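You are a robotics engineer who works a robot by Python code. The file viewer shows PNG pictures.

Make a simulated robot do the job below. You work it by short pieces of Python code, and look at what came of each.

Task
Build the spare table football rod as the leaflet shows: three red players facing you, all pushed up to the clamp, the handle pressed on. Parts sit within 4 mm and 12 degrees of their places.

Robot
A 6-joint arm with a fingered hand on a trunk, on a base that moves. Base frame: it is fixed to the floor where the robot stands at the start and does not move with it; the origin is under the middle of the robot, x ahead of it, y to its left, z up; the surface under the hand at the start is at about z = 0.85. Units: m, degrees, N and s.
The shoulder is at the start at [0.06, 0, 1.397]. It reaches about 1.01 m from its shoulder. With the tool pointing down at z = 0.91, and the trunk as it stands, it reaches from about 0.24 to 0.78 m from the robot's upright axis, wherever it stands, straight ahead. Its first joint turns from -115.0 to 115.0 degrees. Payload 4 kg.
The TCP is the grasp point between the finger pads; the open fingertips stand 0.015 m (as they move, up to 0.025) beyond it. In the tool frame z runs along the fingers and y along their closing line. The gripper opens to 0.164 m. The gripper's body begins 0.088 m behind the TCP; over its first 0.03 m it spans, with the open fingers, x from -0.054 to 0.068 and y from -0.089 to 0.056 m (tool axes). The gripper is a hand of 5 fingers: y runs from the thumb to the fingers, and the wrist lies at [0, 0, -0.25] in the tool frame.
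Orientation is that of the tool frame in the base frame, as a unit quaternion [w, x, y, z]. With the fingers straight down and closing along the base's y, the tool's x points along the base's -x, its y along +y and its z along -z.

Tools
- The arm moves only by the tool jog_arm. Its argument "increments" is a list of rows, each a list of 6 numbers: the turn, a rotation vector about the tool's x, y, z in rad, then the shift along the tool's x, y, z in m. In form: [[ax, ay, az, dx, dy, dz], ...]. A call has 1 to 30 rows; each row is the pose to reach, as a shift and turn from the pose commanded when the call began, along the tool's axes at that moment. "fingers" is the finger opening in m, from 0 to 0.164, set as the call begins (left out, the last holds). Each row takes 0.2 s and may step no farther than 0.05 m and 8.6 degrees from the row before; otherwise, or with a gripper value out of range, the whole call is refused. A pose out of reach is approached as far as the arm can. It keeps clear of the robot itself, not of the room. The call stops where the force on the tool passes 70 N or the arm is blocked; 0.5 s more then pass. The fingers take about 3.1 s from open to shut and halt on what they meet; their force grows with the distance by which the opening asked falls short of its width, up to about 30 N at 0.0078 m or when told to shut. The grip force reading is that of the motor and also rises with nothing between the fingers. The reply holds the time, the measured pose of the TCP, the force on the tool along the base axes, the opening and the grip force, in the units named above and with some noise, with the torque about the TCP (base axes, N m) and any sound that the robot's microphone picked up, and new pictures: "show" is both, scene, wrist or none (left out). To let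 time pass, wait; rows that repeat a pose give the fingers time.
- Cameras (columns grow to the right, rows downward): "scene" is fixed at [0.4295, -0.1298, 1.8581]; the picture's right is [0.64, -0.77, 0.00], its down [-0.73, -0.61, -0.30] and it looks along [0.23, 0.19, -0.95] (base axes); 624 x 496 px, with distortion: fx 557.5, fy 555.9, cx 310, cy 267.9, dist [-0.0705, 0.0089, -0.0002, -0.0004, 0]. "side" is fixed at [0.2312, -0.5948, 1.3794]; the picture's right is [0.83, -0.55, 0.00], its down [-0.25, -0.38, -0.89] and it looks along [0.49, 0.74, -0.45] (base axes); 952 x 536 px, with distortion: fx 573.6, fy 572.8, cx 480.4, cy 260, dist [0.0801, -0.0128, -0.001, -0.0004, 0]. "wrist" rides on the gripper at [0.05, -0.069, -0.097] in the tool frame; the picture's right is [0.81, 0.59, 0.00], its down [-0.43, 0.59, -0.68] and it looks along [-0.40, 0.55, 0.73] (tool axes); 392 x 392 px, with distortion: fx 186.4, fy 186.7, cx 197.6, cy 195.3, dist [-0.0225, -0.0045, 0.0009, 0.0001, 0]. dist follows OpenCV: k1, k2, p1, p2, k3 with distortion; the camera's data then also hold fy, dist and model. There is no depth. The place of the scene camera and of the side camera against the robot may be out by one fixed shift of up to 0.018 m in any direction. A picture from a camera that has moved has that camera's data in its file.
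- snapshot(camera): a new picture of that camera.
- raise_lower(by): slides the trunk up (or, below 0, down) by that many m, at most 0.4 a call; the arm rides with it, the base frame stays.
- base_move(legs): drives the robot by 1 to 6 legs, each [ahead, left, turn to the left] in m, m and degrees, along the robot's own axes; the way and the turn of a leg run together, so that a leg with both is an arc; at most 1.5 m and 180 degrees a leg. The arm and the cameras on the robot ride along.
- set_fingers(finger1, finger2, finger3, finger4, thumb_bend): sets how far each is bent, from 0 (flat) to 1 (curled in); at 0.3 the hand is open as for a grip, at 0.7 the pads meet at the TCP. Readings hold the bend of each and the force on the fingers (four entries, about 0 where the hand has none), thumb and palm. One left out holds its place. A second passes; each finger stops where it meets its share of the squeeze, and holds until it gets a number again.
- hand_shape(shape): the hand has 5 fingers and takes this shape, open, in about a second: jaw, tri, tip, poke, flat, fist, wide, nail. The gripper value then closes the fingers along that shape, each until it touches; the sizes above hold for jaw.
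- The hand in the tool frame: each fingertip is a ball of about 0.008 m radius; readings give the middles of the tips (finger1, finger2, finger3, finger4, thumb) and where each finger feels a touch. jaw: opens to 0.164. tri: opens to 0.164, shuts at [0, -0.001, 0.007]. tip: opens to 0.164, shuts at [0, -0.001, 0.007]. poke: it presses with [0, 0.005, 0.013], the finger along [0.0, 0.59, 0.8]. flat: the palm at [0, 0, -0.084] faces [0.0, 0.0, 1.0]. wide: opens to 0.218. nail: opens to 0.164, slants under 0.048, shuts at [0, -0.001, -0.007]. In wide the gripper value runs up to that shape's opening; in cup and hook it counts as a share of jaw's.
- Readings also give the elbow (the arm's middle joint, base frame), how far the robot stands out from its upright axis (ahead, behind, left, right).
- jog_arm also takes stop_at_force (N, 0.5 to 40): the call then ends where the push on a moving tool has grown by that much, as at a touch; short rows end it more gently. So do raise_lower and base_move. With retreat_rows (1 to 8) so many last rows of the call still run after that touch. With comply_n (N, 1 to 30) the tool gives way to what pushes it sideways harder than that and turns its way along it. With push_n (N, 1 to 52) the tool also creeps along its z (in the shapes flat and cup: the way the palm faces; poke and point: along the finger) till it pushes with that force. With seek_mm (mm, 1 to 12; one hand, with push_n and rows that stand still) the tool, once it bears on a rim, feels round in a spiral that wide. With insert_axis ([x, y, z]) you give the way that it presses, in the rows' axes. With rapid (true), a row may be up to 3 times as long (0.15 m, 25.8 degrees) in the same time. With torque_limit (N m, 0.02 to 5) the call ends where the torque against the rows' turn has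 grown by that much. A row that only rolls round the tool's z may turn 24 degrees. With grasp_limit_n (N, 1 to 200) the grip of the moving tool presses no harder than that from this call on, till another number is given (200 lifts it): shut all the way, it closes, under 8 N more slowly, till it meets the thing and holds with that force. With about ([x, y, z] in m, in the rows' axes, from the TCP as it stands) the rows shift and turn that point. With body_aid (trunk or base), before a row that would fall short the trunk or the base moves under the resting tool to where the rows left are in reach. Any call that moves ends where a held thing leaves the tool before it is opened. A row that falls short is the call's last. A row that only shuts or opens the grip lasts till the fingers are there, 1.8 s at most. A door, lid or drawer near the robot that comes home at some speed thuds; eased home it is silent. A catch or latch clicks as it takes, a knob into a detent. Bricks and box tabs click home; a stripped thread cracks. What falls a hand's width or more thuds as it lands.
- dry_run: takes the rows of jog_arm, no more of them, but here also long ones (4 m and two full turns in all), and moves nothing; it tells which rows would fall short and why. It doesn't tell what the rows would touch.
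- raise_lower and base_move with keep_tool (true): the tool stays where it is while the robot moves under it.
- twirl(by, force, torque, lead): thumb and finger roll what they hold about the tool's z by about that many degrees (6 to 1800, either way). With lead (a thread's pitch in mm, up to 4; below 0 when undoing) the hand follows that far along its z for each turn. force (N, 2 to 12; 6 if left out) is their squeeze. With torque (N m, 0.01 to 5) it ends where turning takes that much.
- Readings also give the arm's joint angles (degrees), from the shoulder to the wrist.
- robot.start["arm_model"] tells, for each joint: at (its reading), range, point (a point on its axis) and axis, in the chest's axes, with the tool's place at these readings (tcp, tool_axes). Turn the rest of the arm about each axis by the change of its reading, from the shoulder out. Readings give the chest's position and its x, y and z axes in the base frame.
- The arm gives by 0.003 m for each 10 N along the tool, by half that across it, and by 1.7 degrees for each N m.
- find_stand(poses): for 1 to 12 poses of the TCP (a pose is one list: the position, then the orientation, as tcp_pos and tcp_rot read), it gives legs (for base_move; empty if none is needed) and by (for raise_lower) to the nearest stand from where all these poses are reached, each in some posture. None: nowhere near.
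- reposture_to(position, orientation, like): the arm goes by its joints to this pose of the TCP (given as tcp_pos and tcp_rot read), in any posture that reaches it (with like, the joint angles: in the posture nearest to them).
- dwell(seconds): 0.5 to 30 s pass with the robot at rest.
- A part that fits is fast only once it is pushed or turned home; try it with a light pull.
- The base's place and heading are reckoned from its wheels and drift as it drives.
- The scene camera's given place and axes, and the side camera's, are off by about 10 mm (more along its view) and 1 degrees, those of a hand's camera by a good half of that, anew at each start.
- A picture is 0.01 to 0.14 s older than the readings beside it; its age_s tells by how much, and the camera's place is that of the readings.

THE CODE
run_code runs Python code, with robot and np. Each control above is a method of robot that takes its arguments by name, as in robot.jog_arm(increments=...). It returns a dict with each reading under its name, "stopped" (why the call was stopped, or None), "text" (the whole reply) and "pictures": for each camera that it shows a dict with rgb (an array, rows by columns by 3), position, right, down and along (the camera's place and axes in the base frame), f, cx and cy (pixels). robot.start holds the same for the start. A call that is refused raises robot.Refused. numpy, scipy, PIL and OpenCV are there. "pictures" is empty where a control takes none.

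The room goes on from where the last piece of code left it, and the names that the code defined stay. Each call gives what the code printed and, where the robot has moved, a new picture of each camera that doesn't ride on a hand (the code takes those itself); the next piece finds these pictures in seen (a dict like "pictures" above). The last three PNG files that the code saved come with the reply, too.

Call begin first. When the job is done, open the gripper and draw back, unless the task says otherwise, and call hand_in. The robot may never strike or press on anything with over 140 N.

Request:
begin()

```text
The code runs in /workdir/runs/start0.
time_s: 0.0
tcp_pos: [0.4895, 0.1727, 1.245]
tcp_rot: [-0.001, 0.0, 1.0, 0.0]
ft_force: [0.0, 0.3, -0.9]
moment: [-0.01, -0.01, -0.01]
finger_gap: 0.1642
grip_force: 0.1
shape: jaw
bend: [0.3, 0.3, 0.3, 0.3, 0.3]
finger forces: [0.1, 0.0, 0.0, 0.1, 0.1, 0.0]
fingertips: [[0.0851, -0.0284, 0.0062], [0.0527, 0.0726, 0.0065], [-0.0534, 0.0734, 0.0074], [-0.0847, -0.0285, 0.0071], [0.0002, -0.09, 0.0076]]
joint angles: [-21.7, 14.8, 0.0, 115.5, 0.0, 49.7, -68.3]
elbow: [0.1744, 0.0456, 1.7274]
trunk travel left (down, up): [-0.925, 0.065]
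robot x, y, heading: [-0.001, -0.0039, 0.2]
stands out: [0.587, 0.308, 0.308, 0.308]
chest position: [0.0022, 0.0023, 1.3963]
chest axes: [[1.0, 0.0, -0.0011], [0.0, 1.0, -0.0014], [0.0011, 0.0014, 1.0]]
at 0 s; pictures: scene, side
```

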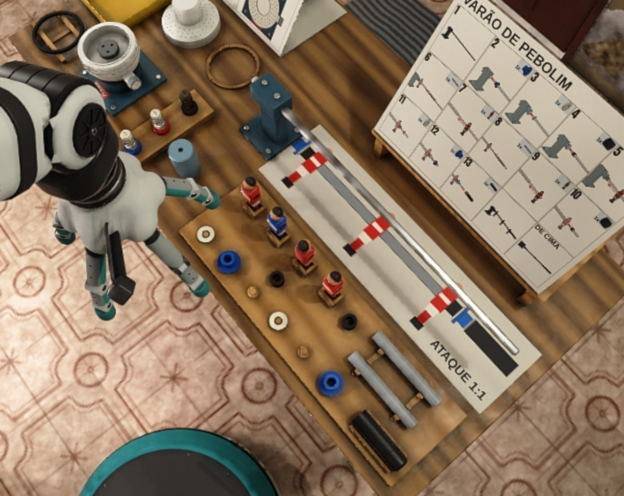

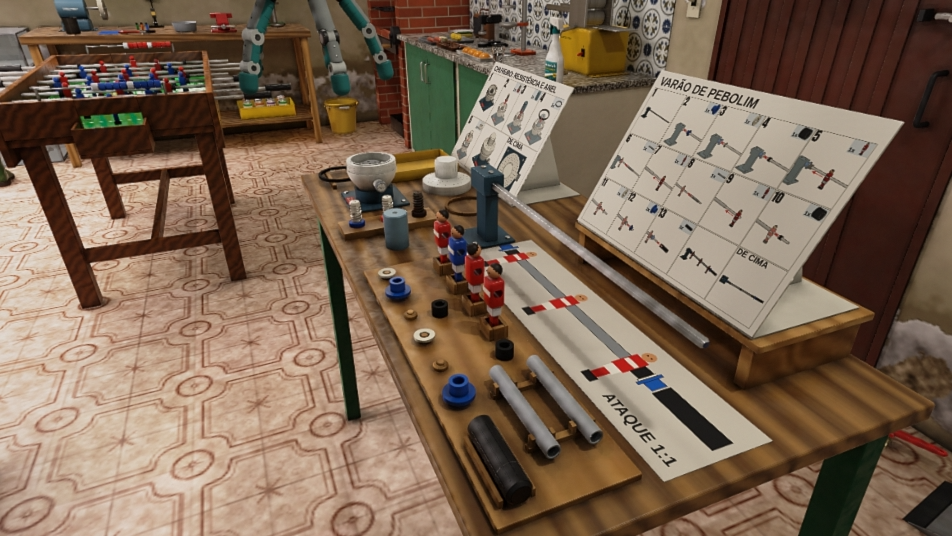

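```python
from PIL import Image
import cv2
print(robot.start.keys())
for k,v in robot.start.items():
    if k not in('pictures','text'): print(k,v)
for c,p in robot.start['pictures'].items():
    print(c,{k:v for k,v in p.items() if k!='rgb'})
def crop(p,box,s,name):
    im=Image.fromarray(p['rgb'] if isinstance(p,dict) else p).crop(box)
    im=im.resize((int(im.width*s),int(im.height*s)),Image.BICUBIC); im.save(name)
P=robot.start['pictures']
crop(P['scene'],(360,0,624,310),4,'a.png')
crop(P['side'],(570,60,910,350),4,'b.png')
crop(P['side'],(340,140,780,536),3,'c.png')
```

```text
dict_keys(['stopped', 'text', 'time_s', 'tcp_pos', 'tcp_rot', 'ft_force', 'moment', 'finger_gap', 'grip_force', 'shape', 'bend', 'finger forces', 'fingertips', 'joint angles', 'elbow', 'trunk travel left (down, up)', 'robot x, y, heading', 'stands out', 'chest position', 'chest axes', 'pictures', 'arm_model'])
stopped None
time_s 0.0
tcp_pos [0.4895, 0.1727, 1.245]
tcp_rot [-0.001, 0.0, 1.0, 0.0]
ft_force [0.0, 0.3, -0.9]
moment [-0.01, -0.01, -0.01]
finger_gap 0.1642
grip_force 0.1
shape jaw
bend [0.3, 0.3, 0.3, 0.3, 0.3]
finger forces [0.1, 0.0, 0.0, 0.1, 0.1, 0.0]
fingertips [[0.0851, -0.0284, 0.0062], [0.0527, 0.0726, 0.0065], [-0.0534, 0.0734, 0.0074], [-0.0847, -0.0285, 0.0071], [0.0002, -0.09, 0.0076]]
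joint angles [-21.7, 14.8, 0.0, 115.5, 0.0, 49.7, -68.3]
elbow [0.1744, 0.0456, 1.7274]
trunk travel left (down, up) [-0.925, 0.065]
robot x, y, heading [-0.001, -0.0039, 0.2]
stands out [0.587, 0.308, 0.308, 0.308]
chest position [0.0022, 0.0023, 1.3963]
chest axes [[1.0, 0.0, -0.0011], [0.0, 1.0, -0.0014], [0.0011, 0.0014, 1.0]]
arm_model {'at': [-21.7, 14.82, 0.0, 115.45, 0.03, 49.71, -68.32], 'range': [[-112.0, 112.0], [-18.0, 155.0], [0.0, 0.0], [2.0, 147.0], [-164.0, 164.0], [-81.0, 81.0], [-172.0, 172.0]], 'point': [[0.0586, -0.0018, -0.0996], [0.0585, -0.002, 0.0004], [0.0835, 0.0079, 0.1027], [0.1769, 0.0448, 0.3317], [0.2921, 0.0907, 0.278], [0.4871, 0.1685, 0.1006], [0.4872, 0.1687, 0.0306]], 'axis': [[0.0011, 0.0014, -1.0], [-0.3698, 0.9291, 0.0009], [0.0, 0.0, 0.0], [-0.3698, 0.9291, 0.0009], [0.7096, 0.283, -0.6452], [-0.3695, 0.9292, 0.0013], [0.0012, 0.0018, -1.0]], 'slides': [False, False, False, False, False, False, False], 'tcp': [0.4874, 0.169, -0.1494], 'tool_axes': [[-1.0, -0.0001, -0.0012], [-0.0001, 1.0, 0.0018], [0.0012, 0.0018, -1.0]]}
scene {'position': array([ 0.4295, -0.1298,  1.8581]), 'right': array([ 0.6423, -0.7664,  0.    ]), 'down': array([-0.7308, -0.6125, -0.3013]), 'along': array([ 0.2309,  0.1935, -0.9535]), 'f': 557.5, 'cx': 310.0, 'cy': 267.9, 'fy': 555.9, 'dist': array([-0.0705,  0.0089, -0.0002, -0.0004,  0.    ]), 'model': 'radial', 'age_s': 0.104}
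wrist {'position': array([0.4406, 0.1026, 1.3432]), 'right': array([-8.085e-01,  5.885e-01,  8.000e-04]), 'down': array([0.4339, 0.5952, 0.6763]), 'along': array([ 0.3976,  0.5472, -0.7366]), 'f': 186.4, 'cx': 197.6, 'cy': 195.3, 'fy': 186.7, 'dist': array([-0.0225, -0.0045,  0.0009,  0.0001,  0.    ]), 'model': 'radial', 'age_s': 0.121}
side {'position': array([ 0.2312, -0.5948,  1.3794]), 'right': array([ 0.8349, -0.5504,  0.    ]), 'down': array([-0.2495, -0.3784, -0.8914]), 'along': array([ 0.4907,  0.7442, -0.4532]), 'f': 573.6, 'cx': 480.4, 'cy': 260.0, 'fy': 572.8, 'dist': array([ 0.0801, -0.0128, -0.001 , -0.0004,  0.    ]), 'model': 'radial', 'age_s': 0.121}
at 0 s; pictures: a.png, b.png, c.png
```

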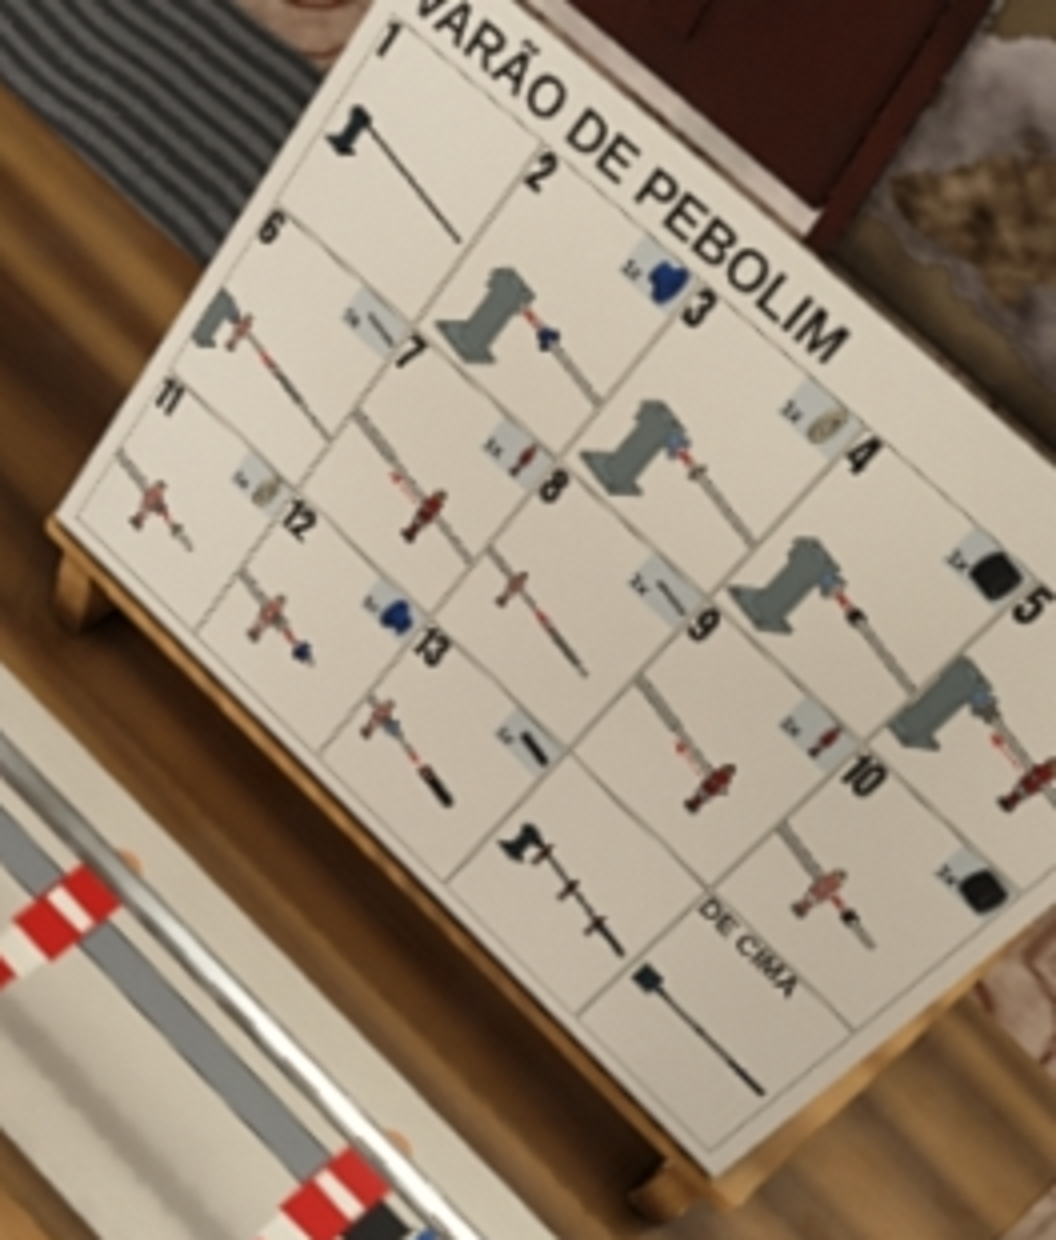

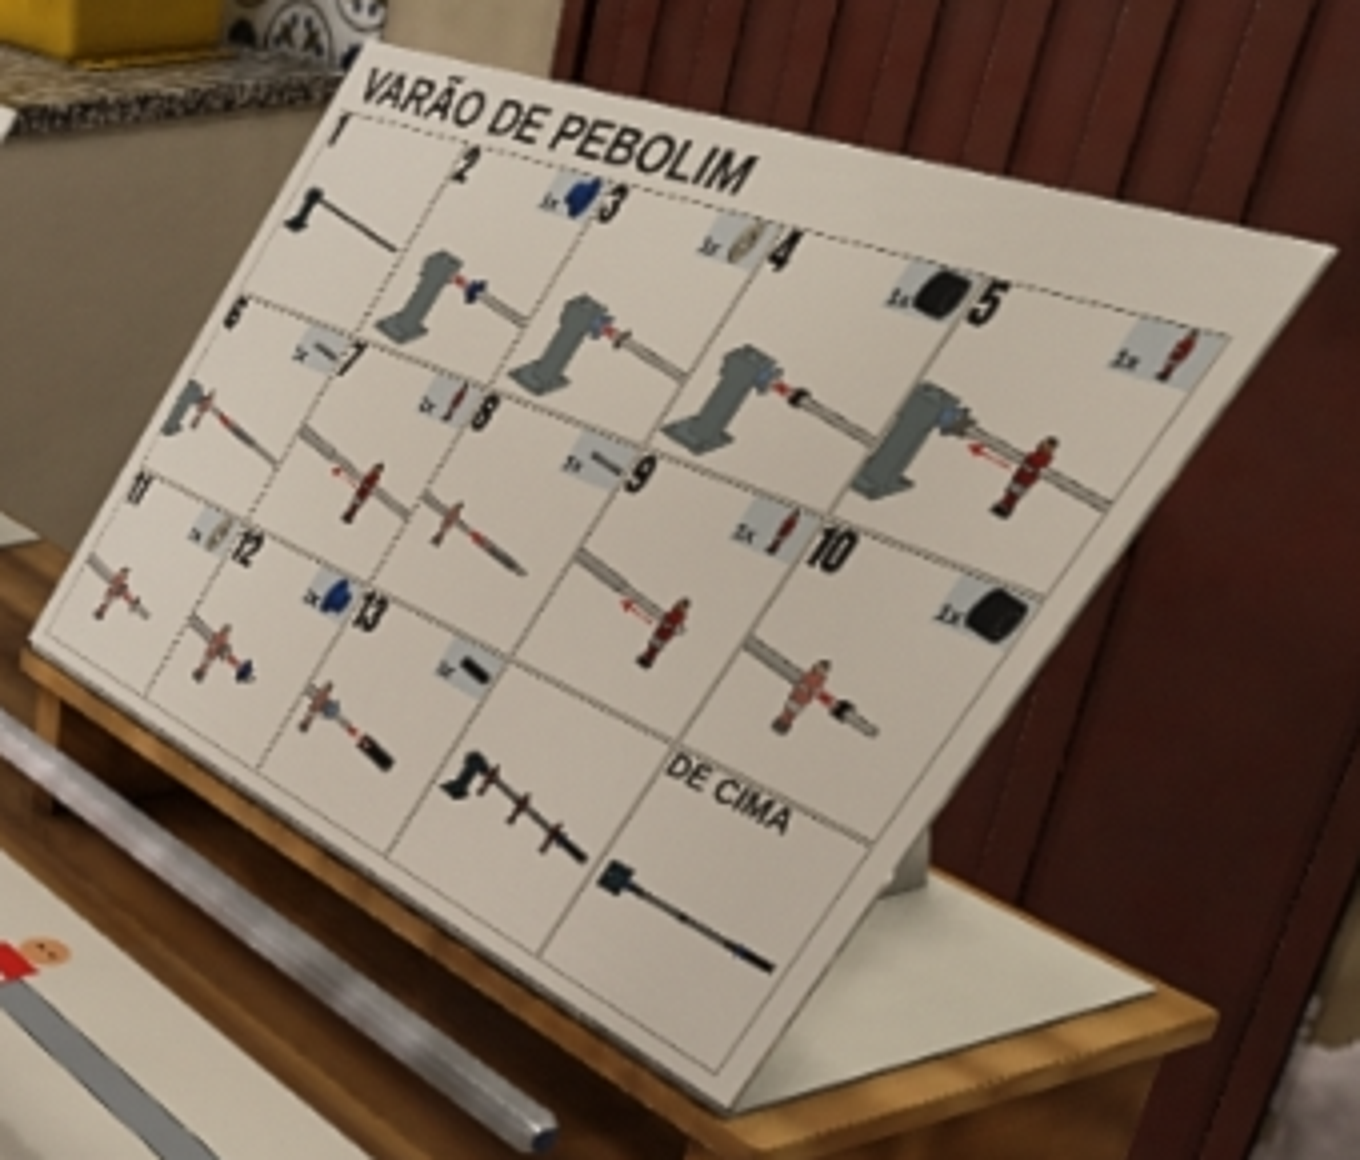

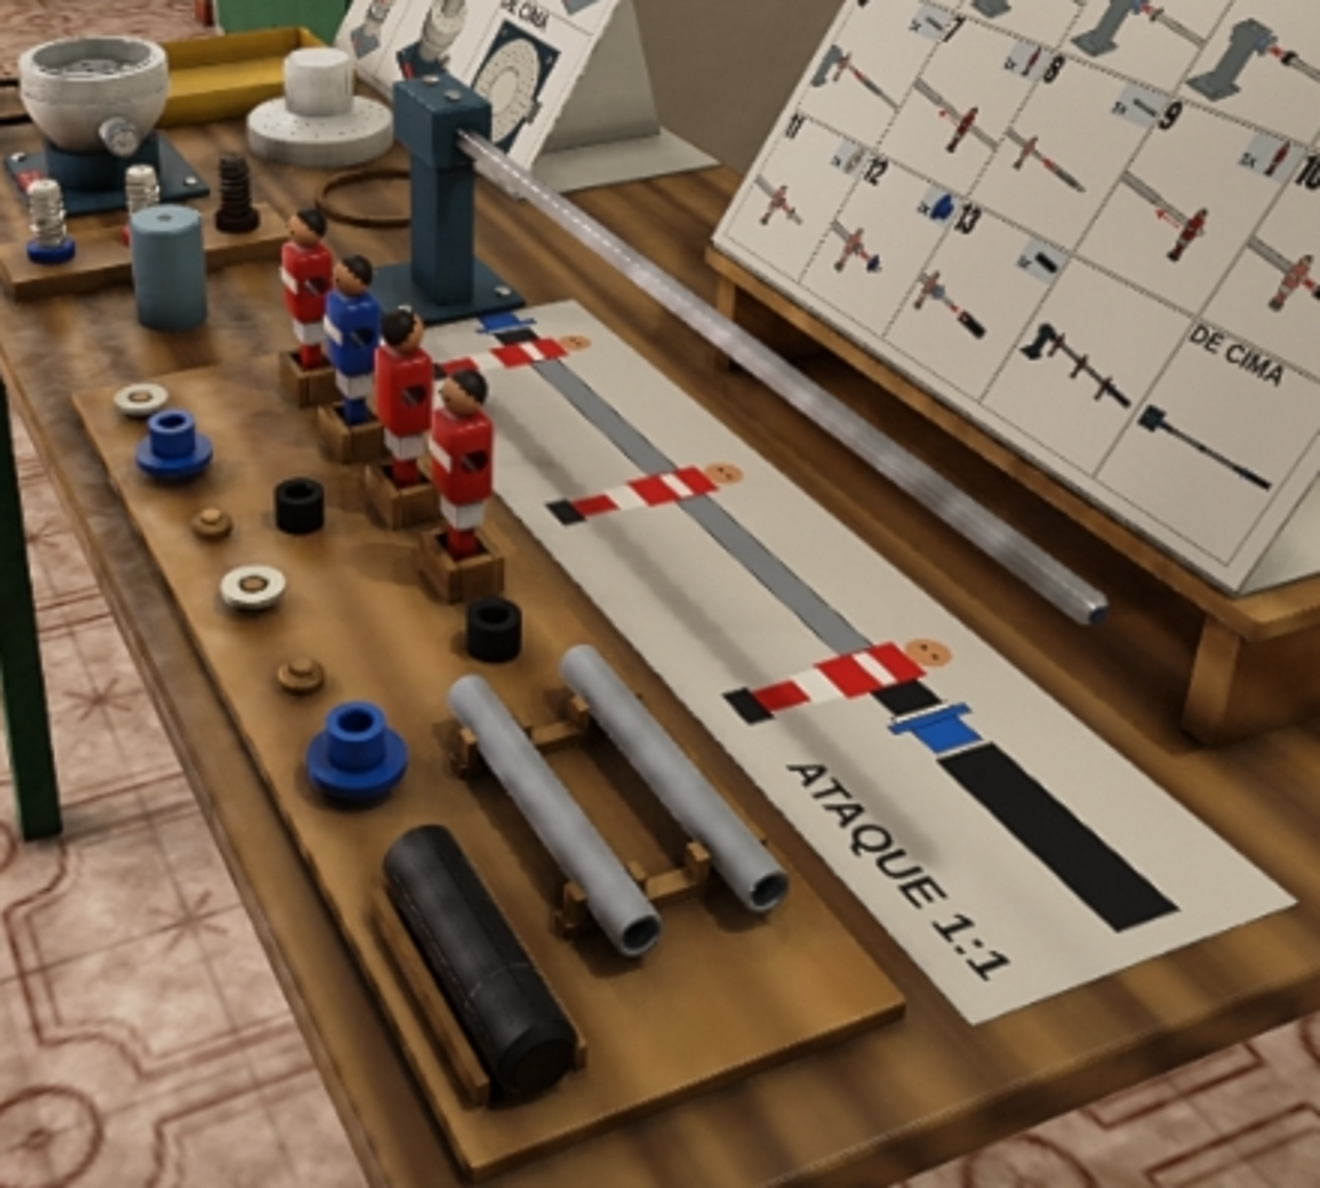

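```python
from scipy.spatial.transform import Rotation as Rot
np.set_printoptions(precision=4,suppress=True,linewidth=160)
def Kof(p): return np.array([[p['f'],0,p['cx']],[0,p['fy'],p['cy']],[0,0,1.]])
def Rof(p): return np.array([p['right'],p['down'],p['along']])
def ray(p,uv):
    x=cv2.undistortPointsIter(np.array([[uv]],float),Kof(p),np.array(p['dist'],float),None,None,(3,50,1e-9))[0,0]
    d=Rof(p).T@np.array([x[0],x[1],1.]); return np.array(p['position'],float),d/np.linalg.norm(d)
def proj(p,X):
    X=np.atleast_2d(np.array(X,float)); Xc=(X-p['position'])@Rof(p).T
    return cv2.projectPoints(Xc,np.zeros(3),np.zeros(3),Kof(p),np.array(p['dist'],float))[0].reshape(-1,2)
def onz(p,uv,z,ax=2):
    o,d=ray(p,uv); return o+d*(z-o[ax])/d[ax]
def tri(*obs):
    A=np.zeros((3,3));b=np.zeros(3);rs=[]
    for p,uv in obs:
        o,d=ray(p,uv);M=np.eye(3)-np.outer(d,d);A+=M;b+=M@o;rs.append((o,M))
    X=np.linalg.solve(A,b); return X,[round(float(np.linalg.norm(M@(X-o))),4) for o,M in rs]
S0=P['scene'];D0=P['side']
pts={'rodend':((517,352),(706,343)),'rodroot':((287,114),(495,186)),'washer1':((205.5,234),(387,273)),'washer2':((278,321),(424,336)),
'bush1':((229,261),(397.5,280)),'bush2':((331,382),(459,380)),'bump1':((276.5,279),(439.5,304)),'bump2':((349,321),(504.5,345)),
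'sheetc1':((541,354),(772,441)),'sheetc2':((478,413),(664,481)),'p4head':((336,275),(494,268)),'p1head':((251,181),(443,213))}
for k,(a,b) in pts.items(): print(k,*tri((S0,a),(D0,b)))
crop(P['scene'],(160,60,560,496),3,'a.png')
crop(P['wrist'],(0,0,392,392),2.5,'b.png')
crop(P['side'],(420,190,540,350),7,'c.png')
```

```text
rodend [ 0.7353 -0.2889  1.0054] [0.002, 0.002]
rodroot [0.8266 0.2566 1.0097] [0.0007, 0.0007]
washer1 [0.5909 0.2577 0.8905] [0.0012, 0.0012]
washer2 [0.5524 0.0463 0.89  ] [0.0007, 0.0007]
bush1 [0.5756 0.1796 0.9168] [0.001, 0.001]
bush2 [ 0.5277 -0.0944  0.9131] [0.0008, 0.0008]
bump1 [0.6075 0.0963 0.9018] [0.001, 0.001]
bump2 [ 0.6306 -0.0508  0.9007] [0.0004, 0.0004]
sheetc1 [ 0.8078 -0.3497  0.8738] [0.0018, 0.0018]
sheetc2 [ 0.6519 -0.322   0.8742] [0.0002, 0.0002]
p4head [0.6545 0.0069 0.993 ] [0.0025, 0.0025]
p1head [0.6927 0.2232 0.9959] [0.0007, 0.0007]
at 0 s; pictures: a.png, b.png, c.png
```

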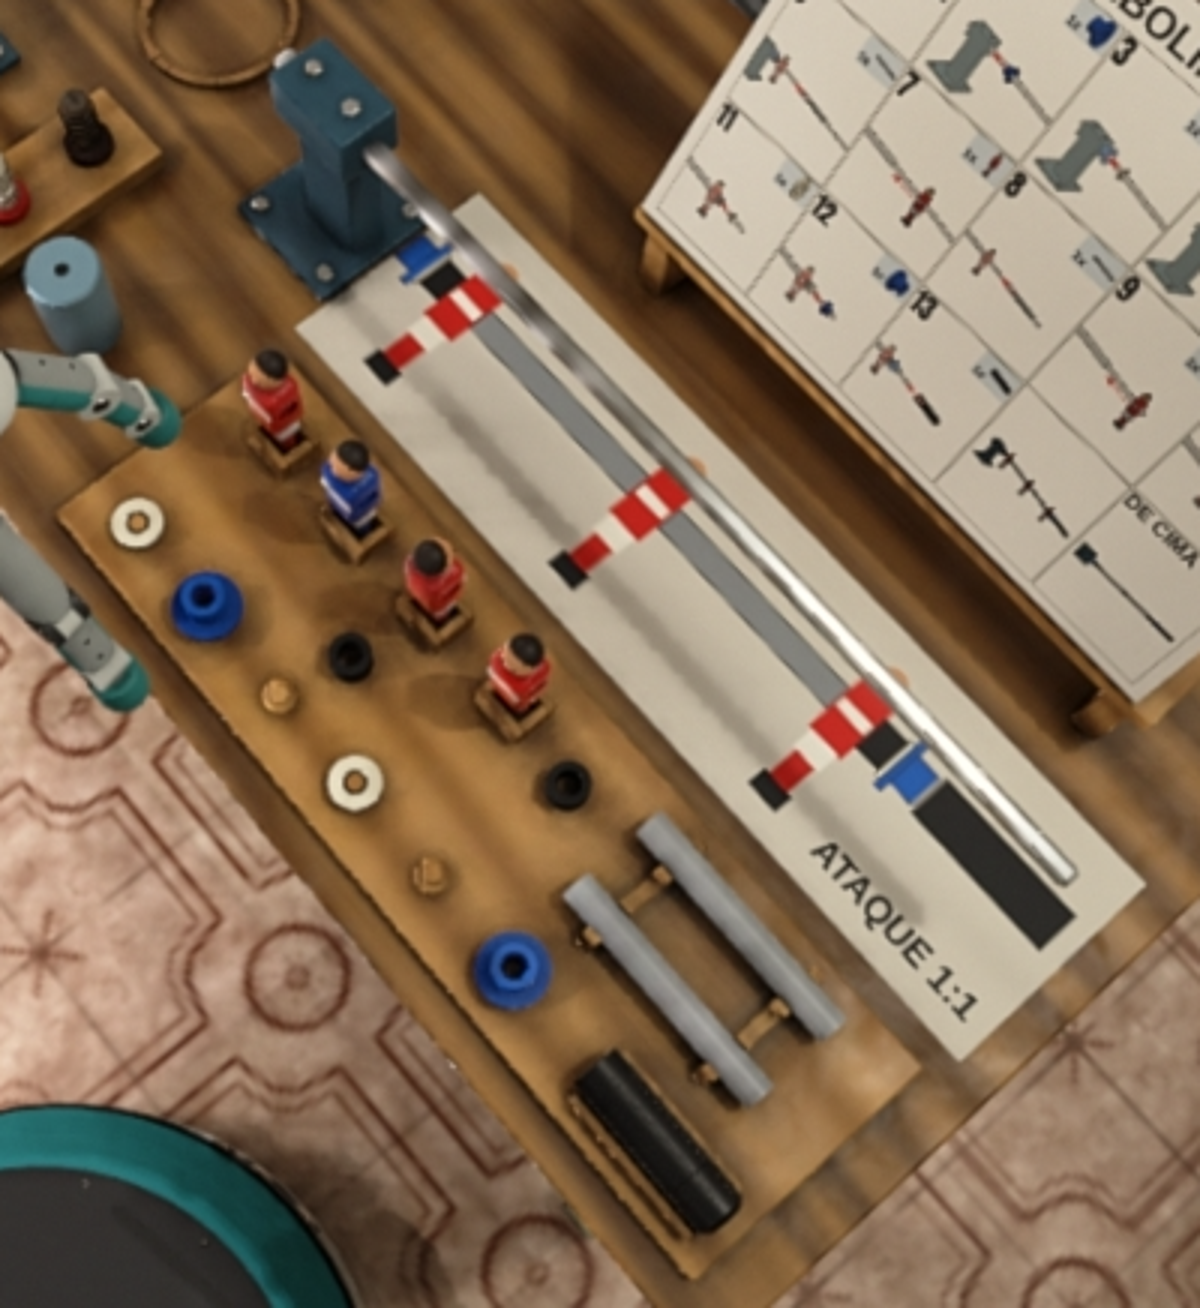

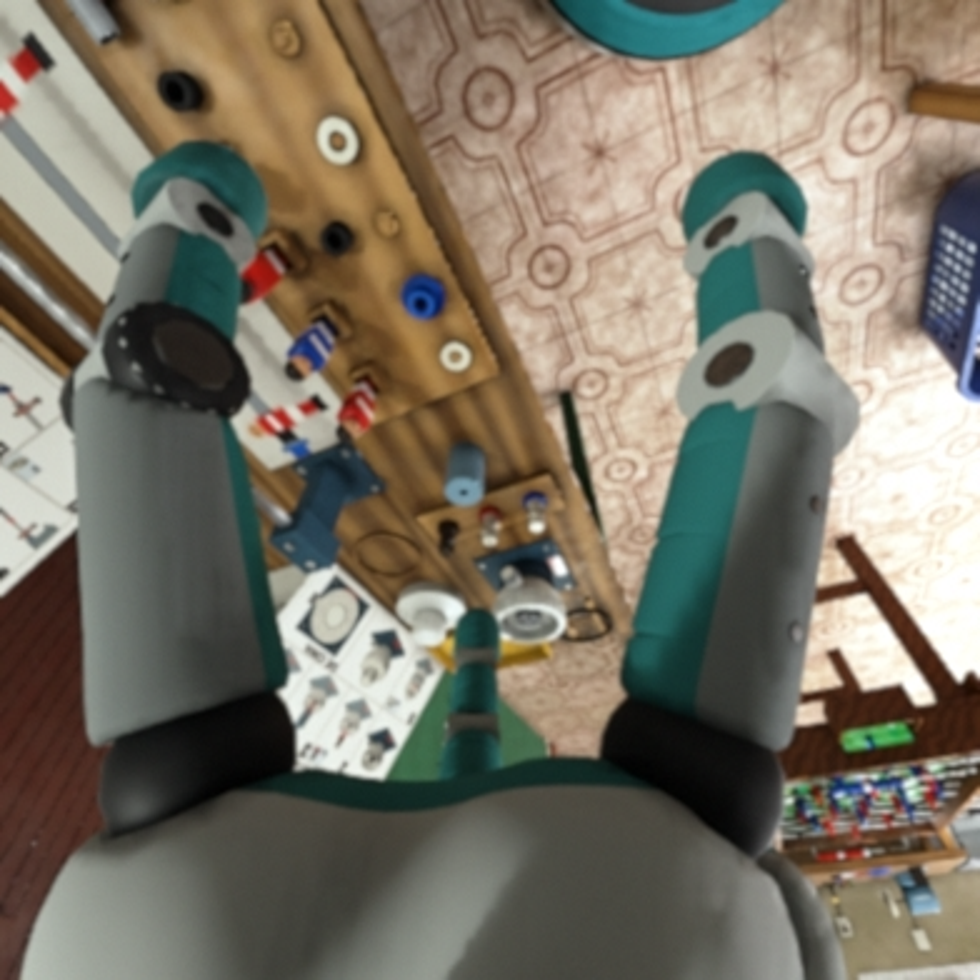

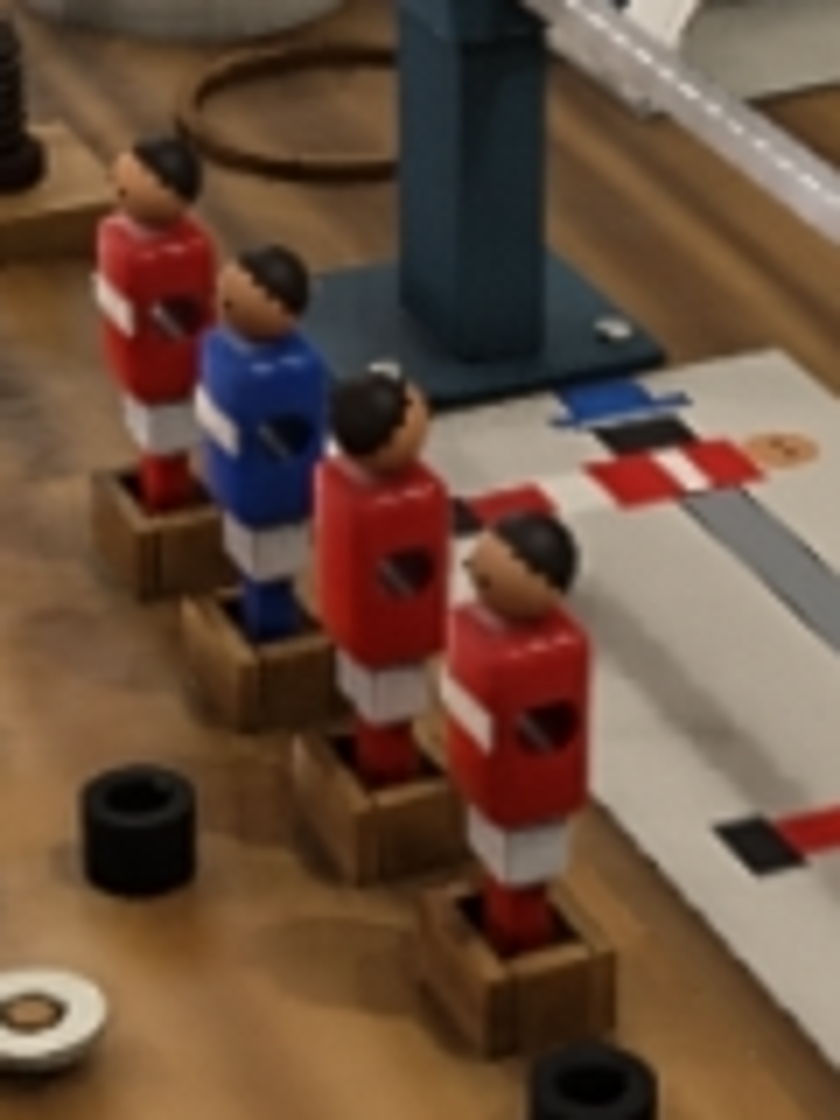

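```python
last=robot.start
def Rq(q): return Rot.from_quat([q[1],q[2],q[3],q[0]]).as_matrix()
def qR(R):
    q=Rot.from_matrix(R).as_quat(); return [float(q[3]),float(q[0]),float(q[1]),float(q[2])]
def pose(r=None):
    r=r or last; return np.array(r['tcp_pos']),Rq(r['tcp_rot'])
def call(name,**kw):
    global last
    r=getattr(robot,name)(**kw)
    if 'tcp_pos' in r: last=r
    if r.get('stopped'): print('STOPPED',name,r['stopped'])
    return r
def rows_to(p0,R0,p1,R1,step=0.03,astep=6.0,pa=None,Ra=None):
    # rows from (pa,Ra) to (p1,R1) in the axes of (p0,R0)
    pa=p0 if pa is None else pa; Ra=R0 if Ra is None else Ra
    rv=Rot.from_matrix(Ra.T@R1).as_rotvec()
    n=int(max(1,np.ceil(np.linalg.norm(p1-pa)/step),np.ceil(np.degrees(np.linalg.norm(rv))/astep)))
    out=[]
    for i in range(1,n+1):
        t=i/n; R=Ra@Rot.from_rotvec(rv*t).as_matrix(); p=pa+(p1-pa)*t
        out.append([float(x) for x in np.r_[Rot.from_matrix(R0.T@R).as_rotvec(),R0.T@(p-p0)]])
    return out
def move(p1,R1=None,step=0.03,astep=6.0,hold=0,**kw):
    p1=np.array(p1,float)
    while True:
        p0,R0=pose(); Rt=R0 if R1 is None else R1
        rows=rows_to(p0,R0,p1,Rt,step,astep)
        if len(rows)+hold<=30:
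            return call('jog_arm',increments=rows+[rows[-1]]*hold,**kw)
        r=call('jog_arm',increments=rows[:25],**kw)
        if r['stopped']: return r
def snap(c): 
    r=robot.snapshot(camera=c); return r['pictures'][c]
def st(r=None):
    r=r or last
    print('t',r['time_s'],'p',r['tcp_pos'],'q',r['tcp_rot'],'F',r['ft_force'],'gap',r['finger_gap'],'gf',r['grip_force'],'ff',r['finger forces'],'J',r['joint angles'])
for k,(a,b) in {'leafBR':((539,293),(753,338)),'leafBL':((373,131),(577,220)),'leafTL':((456,-1),(662,71)),'trayFL':((179,231),(364,271)),'trayFR':((391,484),(497,530)),'trayBR':((466,416),(641,475))}.items(): print(k,*tri((S0,a),(D0,b)))
R0=pose()[1]
r=move([0.52,-0.12,1.15],R0); st()
ims=[]
for sh in ['jaw','tri','tip','nail']:
    r=call('hand_shape',shape=sh); print(sh,r['bend'],r['fingertips'])
    a=snap('side')
    r=call('jog_arm',increments=[[0]*6]*10,fingers=0.03); print(sh,r['finger_gap'],r['bend'],r['fingertips'])
    b=snap('side'); w=snap('wrist')
    ims.append((a,b,w))
Image.fromarray(np.vstack([np.hstack([x[i]['rgb'][0:330,250:650] for x in ims]) for i in (0,1)])).save('a.png')
Image.fromarray(np.hstack([x[2]['rgb'] for x in ims])).save('b.png')
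print(r['text'])
```

```text
leafBR [ 0.8621 -0.2717  0.9545] [0.0018, 0.0018]
leafBL [0.9261 0.1335 0.9594] [0.001, 0.001]
leafTL [1.0488 0.0986 1.2143] [0.0081, 0.0081]
trayFL [0.5652 0.3037 0.8816] [0.0018, 0.0018]
trayFR [ 0.4629 -0.2758  0.8782] [0.0013, 0.0013]
trayBR [ 0.6325 -0.3071  0.8808] [0.001, 0.001]
t 3.4 p [0.5191, -0.1207, 1.1509] q [-0.001, 0.0, 1.0, 0.0] F [0.1, -0.3, 0.1] gap 0.1642 gf 0.0 ff [0.0, 0.0, 0.0, 0.0, 0.0, 0.1] J [14.8, 26.5, 0.0, 115.2, -0.1, 38.3, -104.7]
jaw [0.3, 0.3, 0.3, 0.3, 0.3] [[0.0851, -0.0284, 0.0062], [0.0527, 0.0726, 0.0065], [-0.0534, 0.0734, 0.0074], [-0.0847, -0.0285, 0.0071], [0.0002, -0.09, 0.0076]]
jaw 0.03 [0.63, 0.63, 0.63, 0.63, 0.63] [[0.0208, -0.0072, 0.0066], [0.0132, 0.0195, 0.0072], [-0.0127, 0.0195, 0.0067], [-0.0224, -0.007, 0.0058], [0.0001, -0.0233, 0.0076]]
tri [0.09, 0.31, 0.31, 0.08, 0.32] [[0.1098, -0.0361, -0.0081], [0.0523, 0.0716, 0.007], [-0.0517, 0.0714, 0.0078], [-0.1103, -0.0361, -0.0094], [-0.0001, -0.0896, 0.0074]]
tri 0.029 [0.0, 0.63, 0.63, 0.0, 0.63] [[0.1133, -0.0366, -0.0113], [0.0145, 0.0194, 0.0069], [-0.0142, 0.0188, 0.0063], [-0.1127, -0.0364, -0.0112], [0.0004, -0.0235, 0.0069]]
tip [0.0, 0.31, 0.31, 0.0, 0.33] [[0.1133, -0.0366, -0.0113], [0.0523, 0.0707, 0.0073], [-0.0516, 0.071, 0.0063], [-0.1127, -0.0364, -0.0112], [0.0001, -0.0885, 0.0071]]
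tip 0.0297 [0.0, 0.63, 0.63, 0.0, 0.63] [[0.1114, -0.0355, -0.0102], [0.0144, 0.0189, 0.0068], [-0.0137, 0.0181, 0.0076], [-0.1129, -0.0351, -0.0107], [-0.0002, -0.0234, 0.0077]]
nail [0.0, 0.31, 0.31, 0.0, 0.32] [[0.1114, -0.0355, -0.0102], [0.0525, 0.0707, 0.0081], [-0.0522, 0.0703, 0.0081], [-0.1129, -0.0351, -0.0107], [0.0001, -0.0897, 0.0074]]
nail 0.0306 [0.0, 0.68, 0.69, 0.0, 0.57] [[0.1112, -0.0365, -0.0085], [0.0135, 0.0186, -0.0068], [-0.0139, 0.0185, -0.0084], [-0.1133, -0.0365, -0.0109], [0.0001, -0.0228, -0.0066]]
time_s: 26.2
tcp_pos: [0.5191, -0.1207, 1.1506]
tcp_rot: [-0.001, 0.0, 1.0, 0.0]
ft_force: [0.9, 0.2, 0.9]
mean force: [0.07, 0.01, 0.0]
moment: [0.03, -0.02, 0.0]
finger_gap: 0.0306
grip_force: 0.0
shape: nail
bend: [0.0, 0.68, 0.69, 0.0, 0.57]
finger forces: [0.0, 0.0, 0.0, 0.1, 0.0, 0.0]
fingertips: [[0.1112, -0.0365, -0.0085], [0.0135, 0.0186, -0.0068], [-0.0139, 0.0185, -0.0084], [-0.1133, -0.0365, -0.0109], [0.0001, -0.0228, -0.0066]]
joint angles: [14.8, 26.5, 0.0, 115.2, -0.1, 38.3, -104.7]
elbow: [0.2449, -0.0507, 1.6973]
joints allow a turn about the tool's z of: [270.0, -60.0]
trunk travel left (down, up): [-0.925, 0.065]
robot x, y, heading: [-0.001, -0.0039, 0.2]
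stands out: [0.645, 0.308, 0.308, 0.308]
chest position: [0.0016, 0.0008, 1.3965]
chest axes: [[1.0, 0.0, -0.0014], [0.0, 1.0, -0.0004], [0.0014, 0.0004, 1.0]]
at 26 s; pictures: scene, side, a.png, b.png
```

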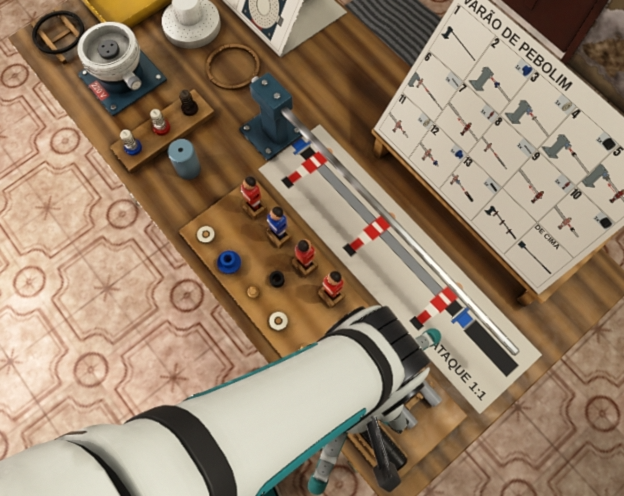

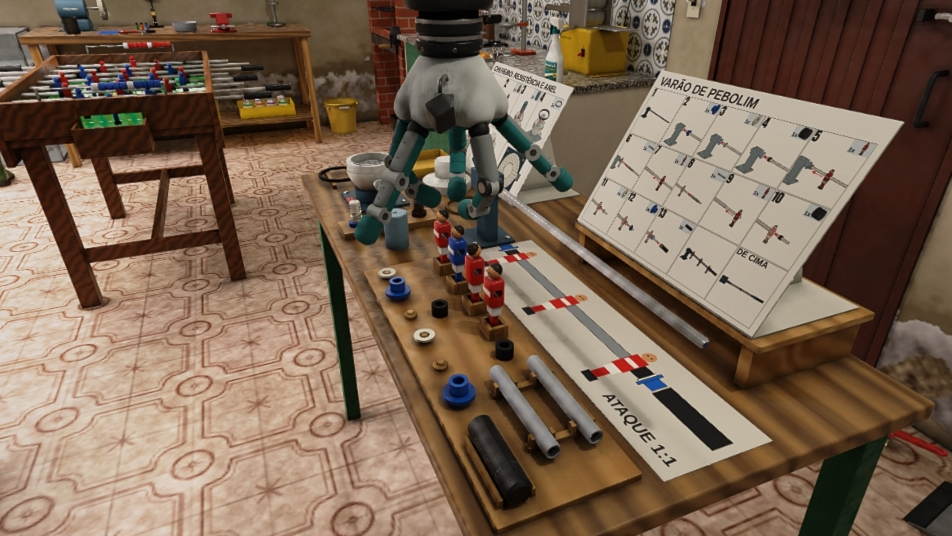

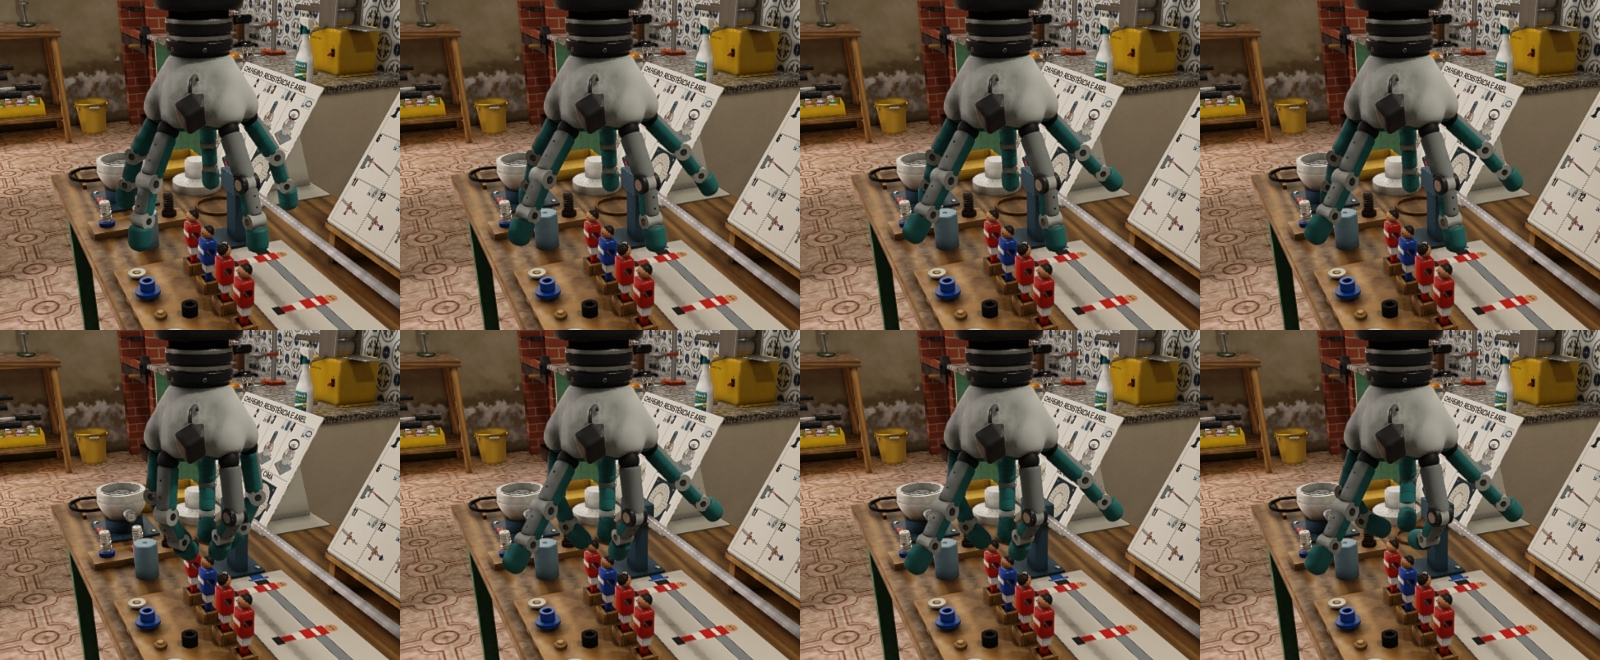

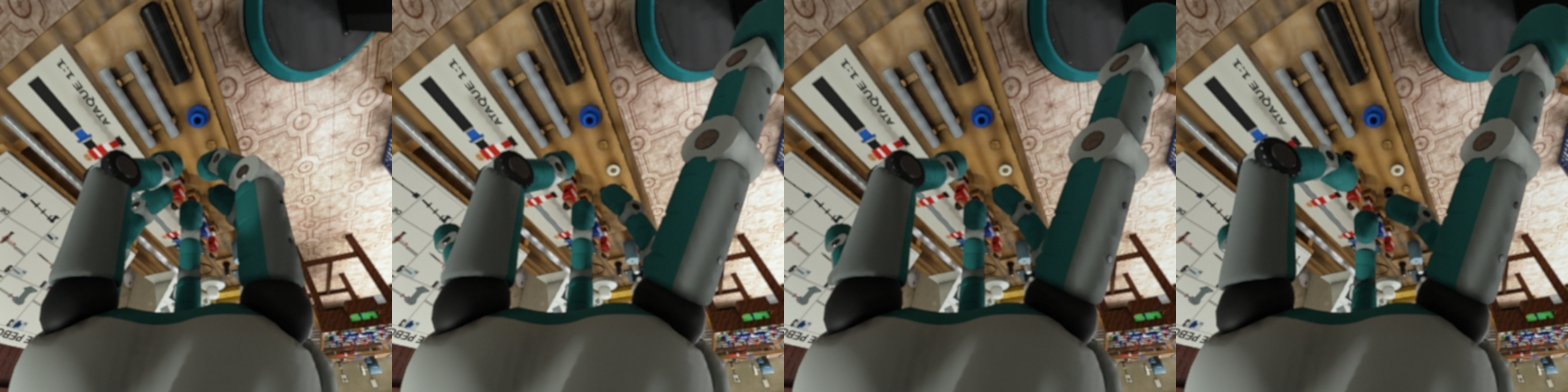

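```python
r=call('hand_shape',shape='jaw')
r=call('set_fingers',finger1=0.2,finger2=0.2,finger3=0.2,finger4=0.2,thumb_bend=0.2)
ims=[];FP=[]
for b in [0.0,0.1,0.2,0.3,0.4,0.5,0.55,0.6,0.65,0.7,0.75,0.8,0.9,1.0]:
    r=call('set_fingers',finger4=b); 
    t=np.array(r['fingertips'][3]); FP.append((b,r['bend'][3],np.hypot(t[0],t[1])*np.sign(-t[0]),t[2]))
    print(b,r['bend'],t,r['finger forces'],r['time_s'])
    if b in (0.3,0.6,0.7,0.8,0.9,1.0): ims.append(snap('side'))
I=[np.array(Image.fromarray(x['rgb'][40:260,360:580]).resize((550,550),Image.BICUBIC)) for x in ims]
Image.fromarray(np.vstack([np.hstack(I[:3]),np.hstack(I[3:])])).save('a.png')
print(r['text'])
```

```text
0.0 [0.2, 0.2, 0.2, 0.01, 0.0] [-0.1109 -0.0366 -0.0112] [0.0, 0.0, 0.1, 0.0, 0.0, 0.1] 29.0
0.1 [0.2, 0.2, 0.2, 0.1, 0.0] [-0.1089 -0.0351 -0.0075] [0.0, 0.0, 0.0, 0.0, 0.0, 0.1] 29.9
0.2 [0.2, 0.2, 0.2, 0.2, 0.0] [-0.0975 -0.0319 -0.001 ] [0.0, 0.0, 0.0, 0.0, 0.0, 0.0] 30.8
0.3 [0.2, 0.2, 0.2, 0.3, 0.01] [-0.0852 -0.0276  0.0075] [0.1, 0.0, 0.0, 0.0, 0.0, 0.0] 31.7
0.4 [0.2, 0.2, 0.2, 0.39, 0.05] [-0.0684 -0.0227  0.0069] [0.0, 0.0, 0.1, 0.0, 0.1, 0.0] 32.9
0.5 [0.2, 0.2, 0.2, 0.49, 0.15] [-0.0478 -0.0153  0.0067] [0.1, 0.0, 0.0, 0.0, 0.0, 0.1] 33.8
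0.55 [0.2, 0.2, 0.2, 0.55, 0.2] [-0.0373 -0.0114  0.0067] [0.0, 0.0, 0.1, 0.1, 0.0, 0.1] 34.7
0.6 [0.2, 0.2, 0.2, 0.6, 0.29] [-0.0271 -0.0085  0.006 ] [0.0, 0.0, 0.0, 0.0, 0.0, 0.0] 35.6
0.65 [0.2, 0.2, 0.2, 0.65, 0.31] [-0.0176 -0.0057  0.0065] [0.0, 0.0, 0.0, 0.1, 0.0, 0.1] 36.5
0.7 [0.2, 0.2, 0.2, 0.7, 0.31] [-0.008  -0.0027  0.0067] [0.1, 0.0, 0.0, 0.1, 0.0, 0.1] 37.4
0.75 [0.2, 0.2, 0.2, 0.75, 0.31] [ 0.0015  0.0005 -0.0004] [0.0, 0.0, 0.0, 0.1, 0.1, 0.0] 38.3
0.8 [0.2, 0.2, 0.2, 0.8, 0.31] [ 0.0081  0.0022 -0.0075] [0.0, 0.0, 0.0, 0.1, 0.1, 0.0] 39.2
0.9 [0.2, 0.2, 0.2, 0.89, 0.31] [ 0.017   0.0052 -0.0244] [0.0, 0.0, 0.0, 0.0, 0.0, 0.0] 40.1
1.0 [0.2, 0.2, 0.2, 0.99, 0.32] [ 0.0199  0.0065 -0.0451] [0.1, 0.0, 0.0, 0.1, 0.1, 0.1] 41.1
time_s: 41.1
tcp_pos: [0.5191, -0.1207, 1.1506]
tcp_rot: [-0.001, 0.0, 1.0, 0.0]
ft_force: [0.2, -0.6, -0.3]
mean force: [-0.03, 0.22, 0.11]
moment: [0.01, 0.02, 0.02]
finger_gap: 0.1054
grip_force: 0.0
shape: fingers
bend: [0.2, 0.2, 0.2, 0.99, 0.32]
finger forces: [0.1, 0.0, 0.0, 0.1, 0.1, 0.1]
fingertips: [[0.0966, -0.0325, 0.0011], [0.0603, 0.0834, -0.0004], [-0.0604, 0.0835, -0.0006], [0.0199, 0.0065, -0.0451], [0.0007, -0.1031, 0.0003]]
joint angles: [14.8, 26.5, 0.0, 115.2, -0.1, 38.3, -104.7]
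elbow: [0.2449, -0.0507, 1.6973]
trunk travel left (down, up): [-0.925, 0.065]
robot x, y, heading: [-0.001, -0.0039, 0.2]
stands out: [0.592, 0.308, 0.308, 0.308]
chest position: [0.0016, 0.0008, 1.3965]
chest axes: [[1.0, 0.0, -0.0014], [0.0, 1.0, -0.0004], [0.0014, 0.0004, 1.0]]
at 41 s; pictures: scene, side, a.png
```

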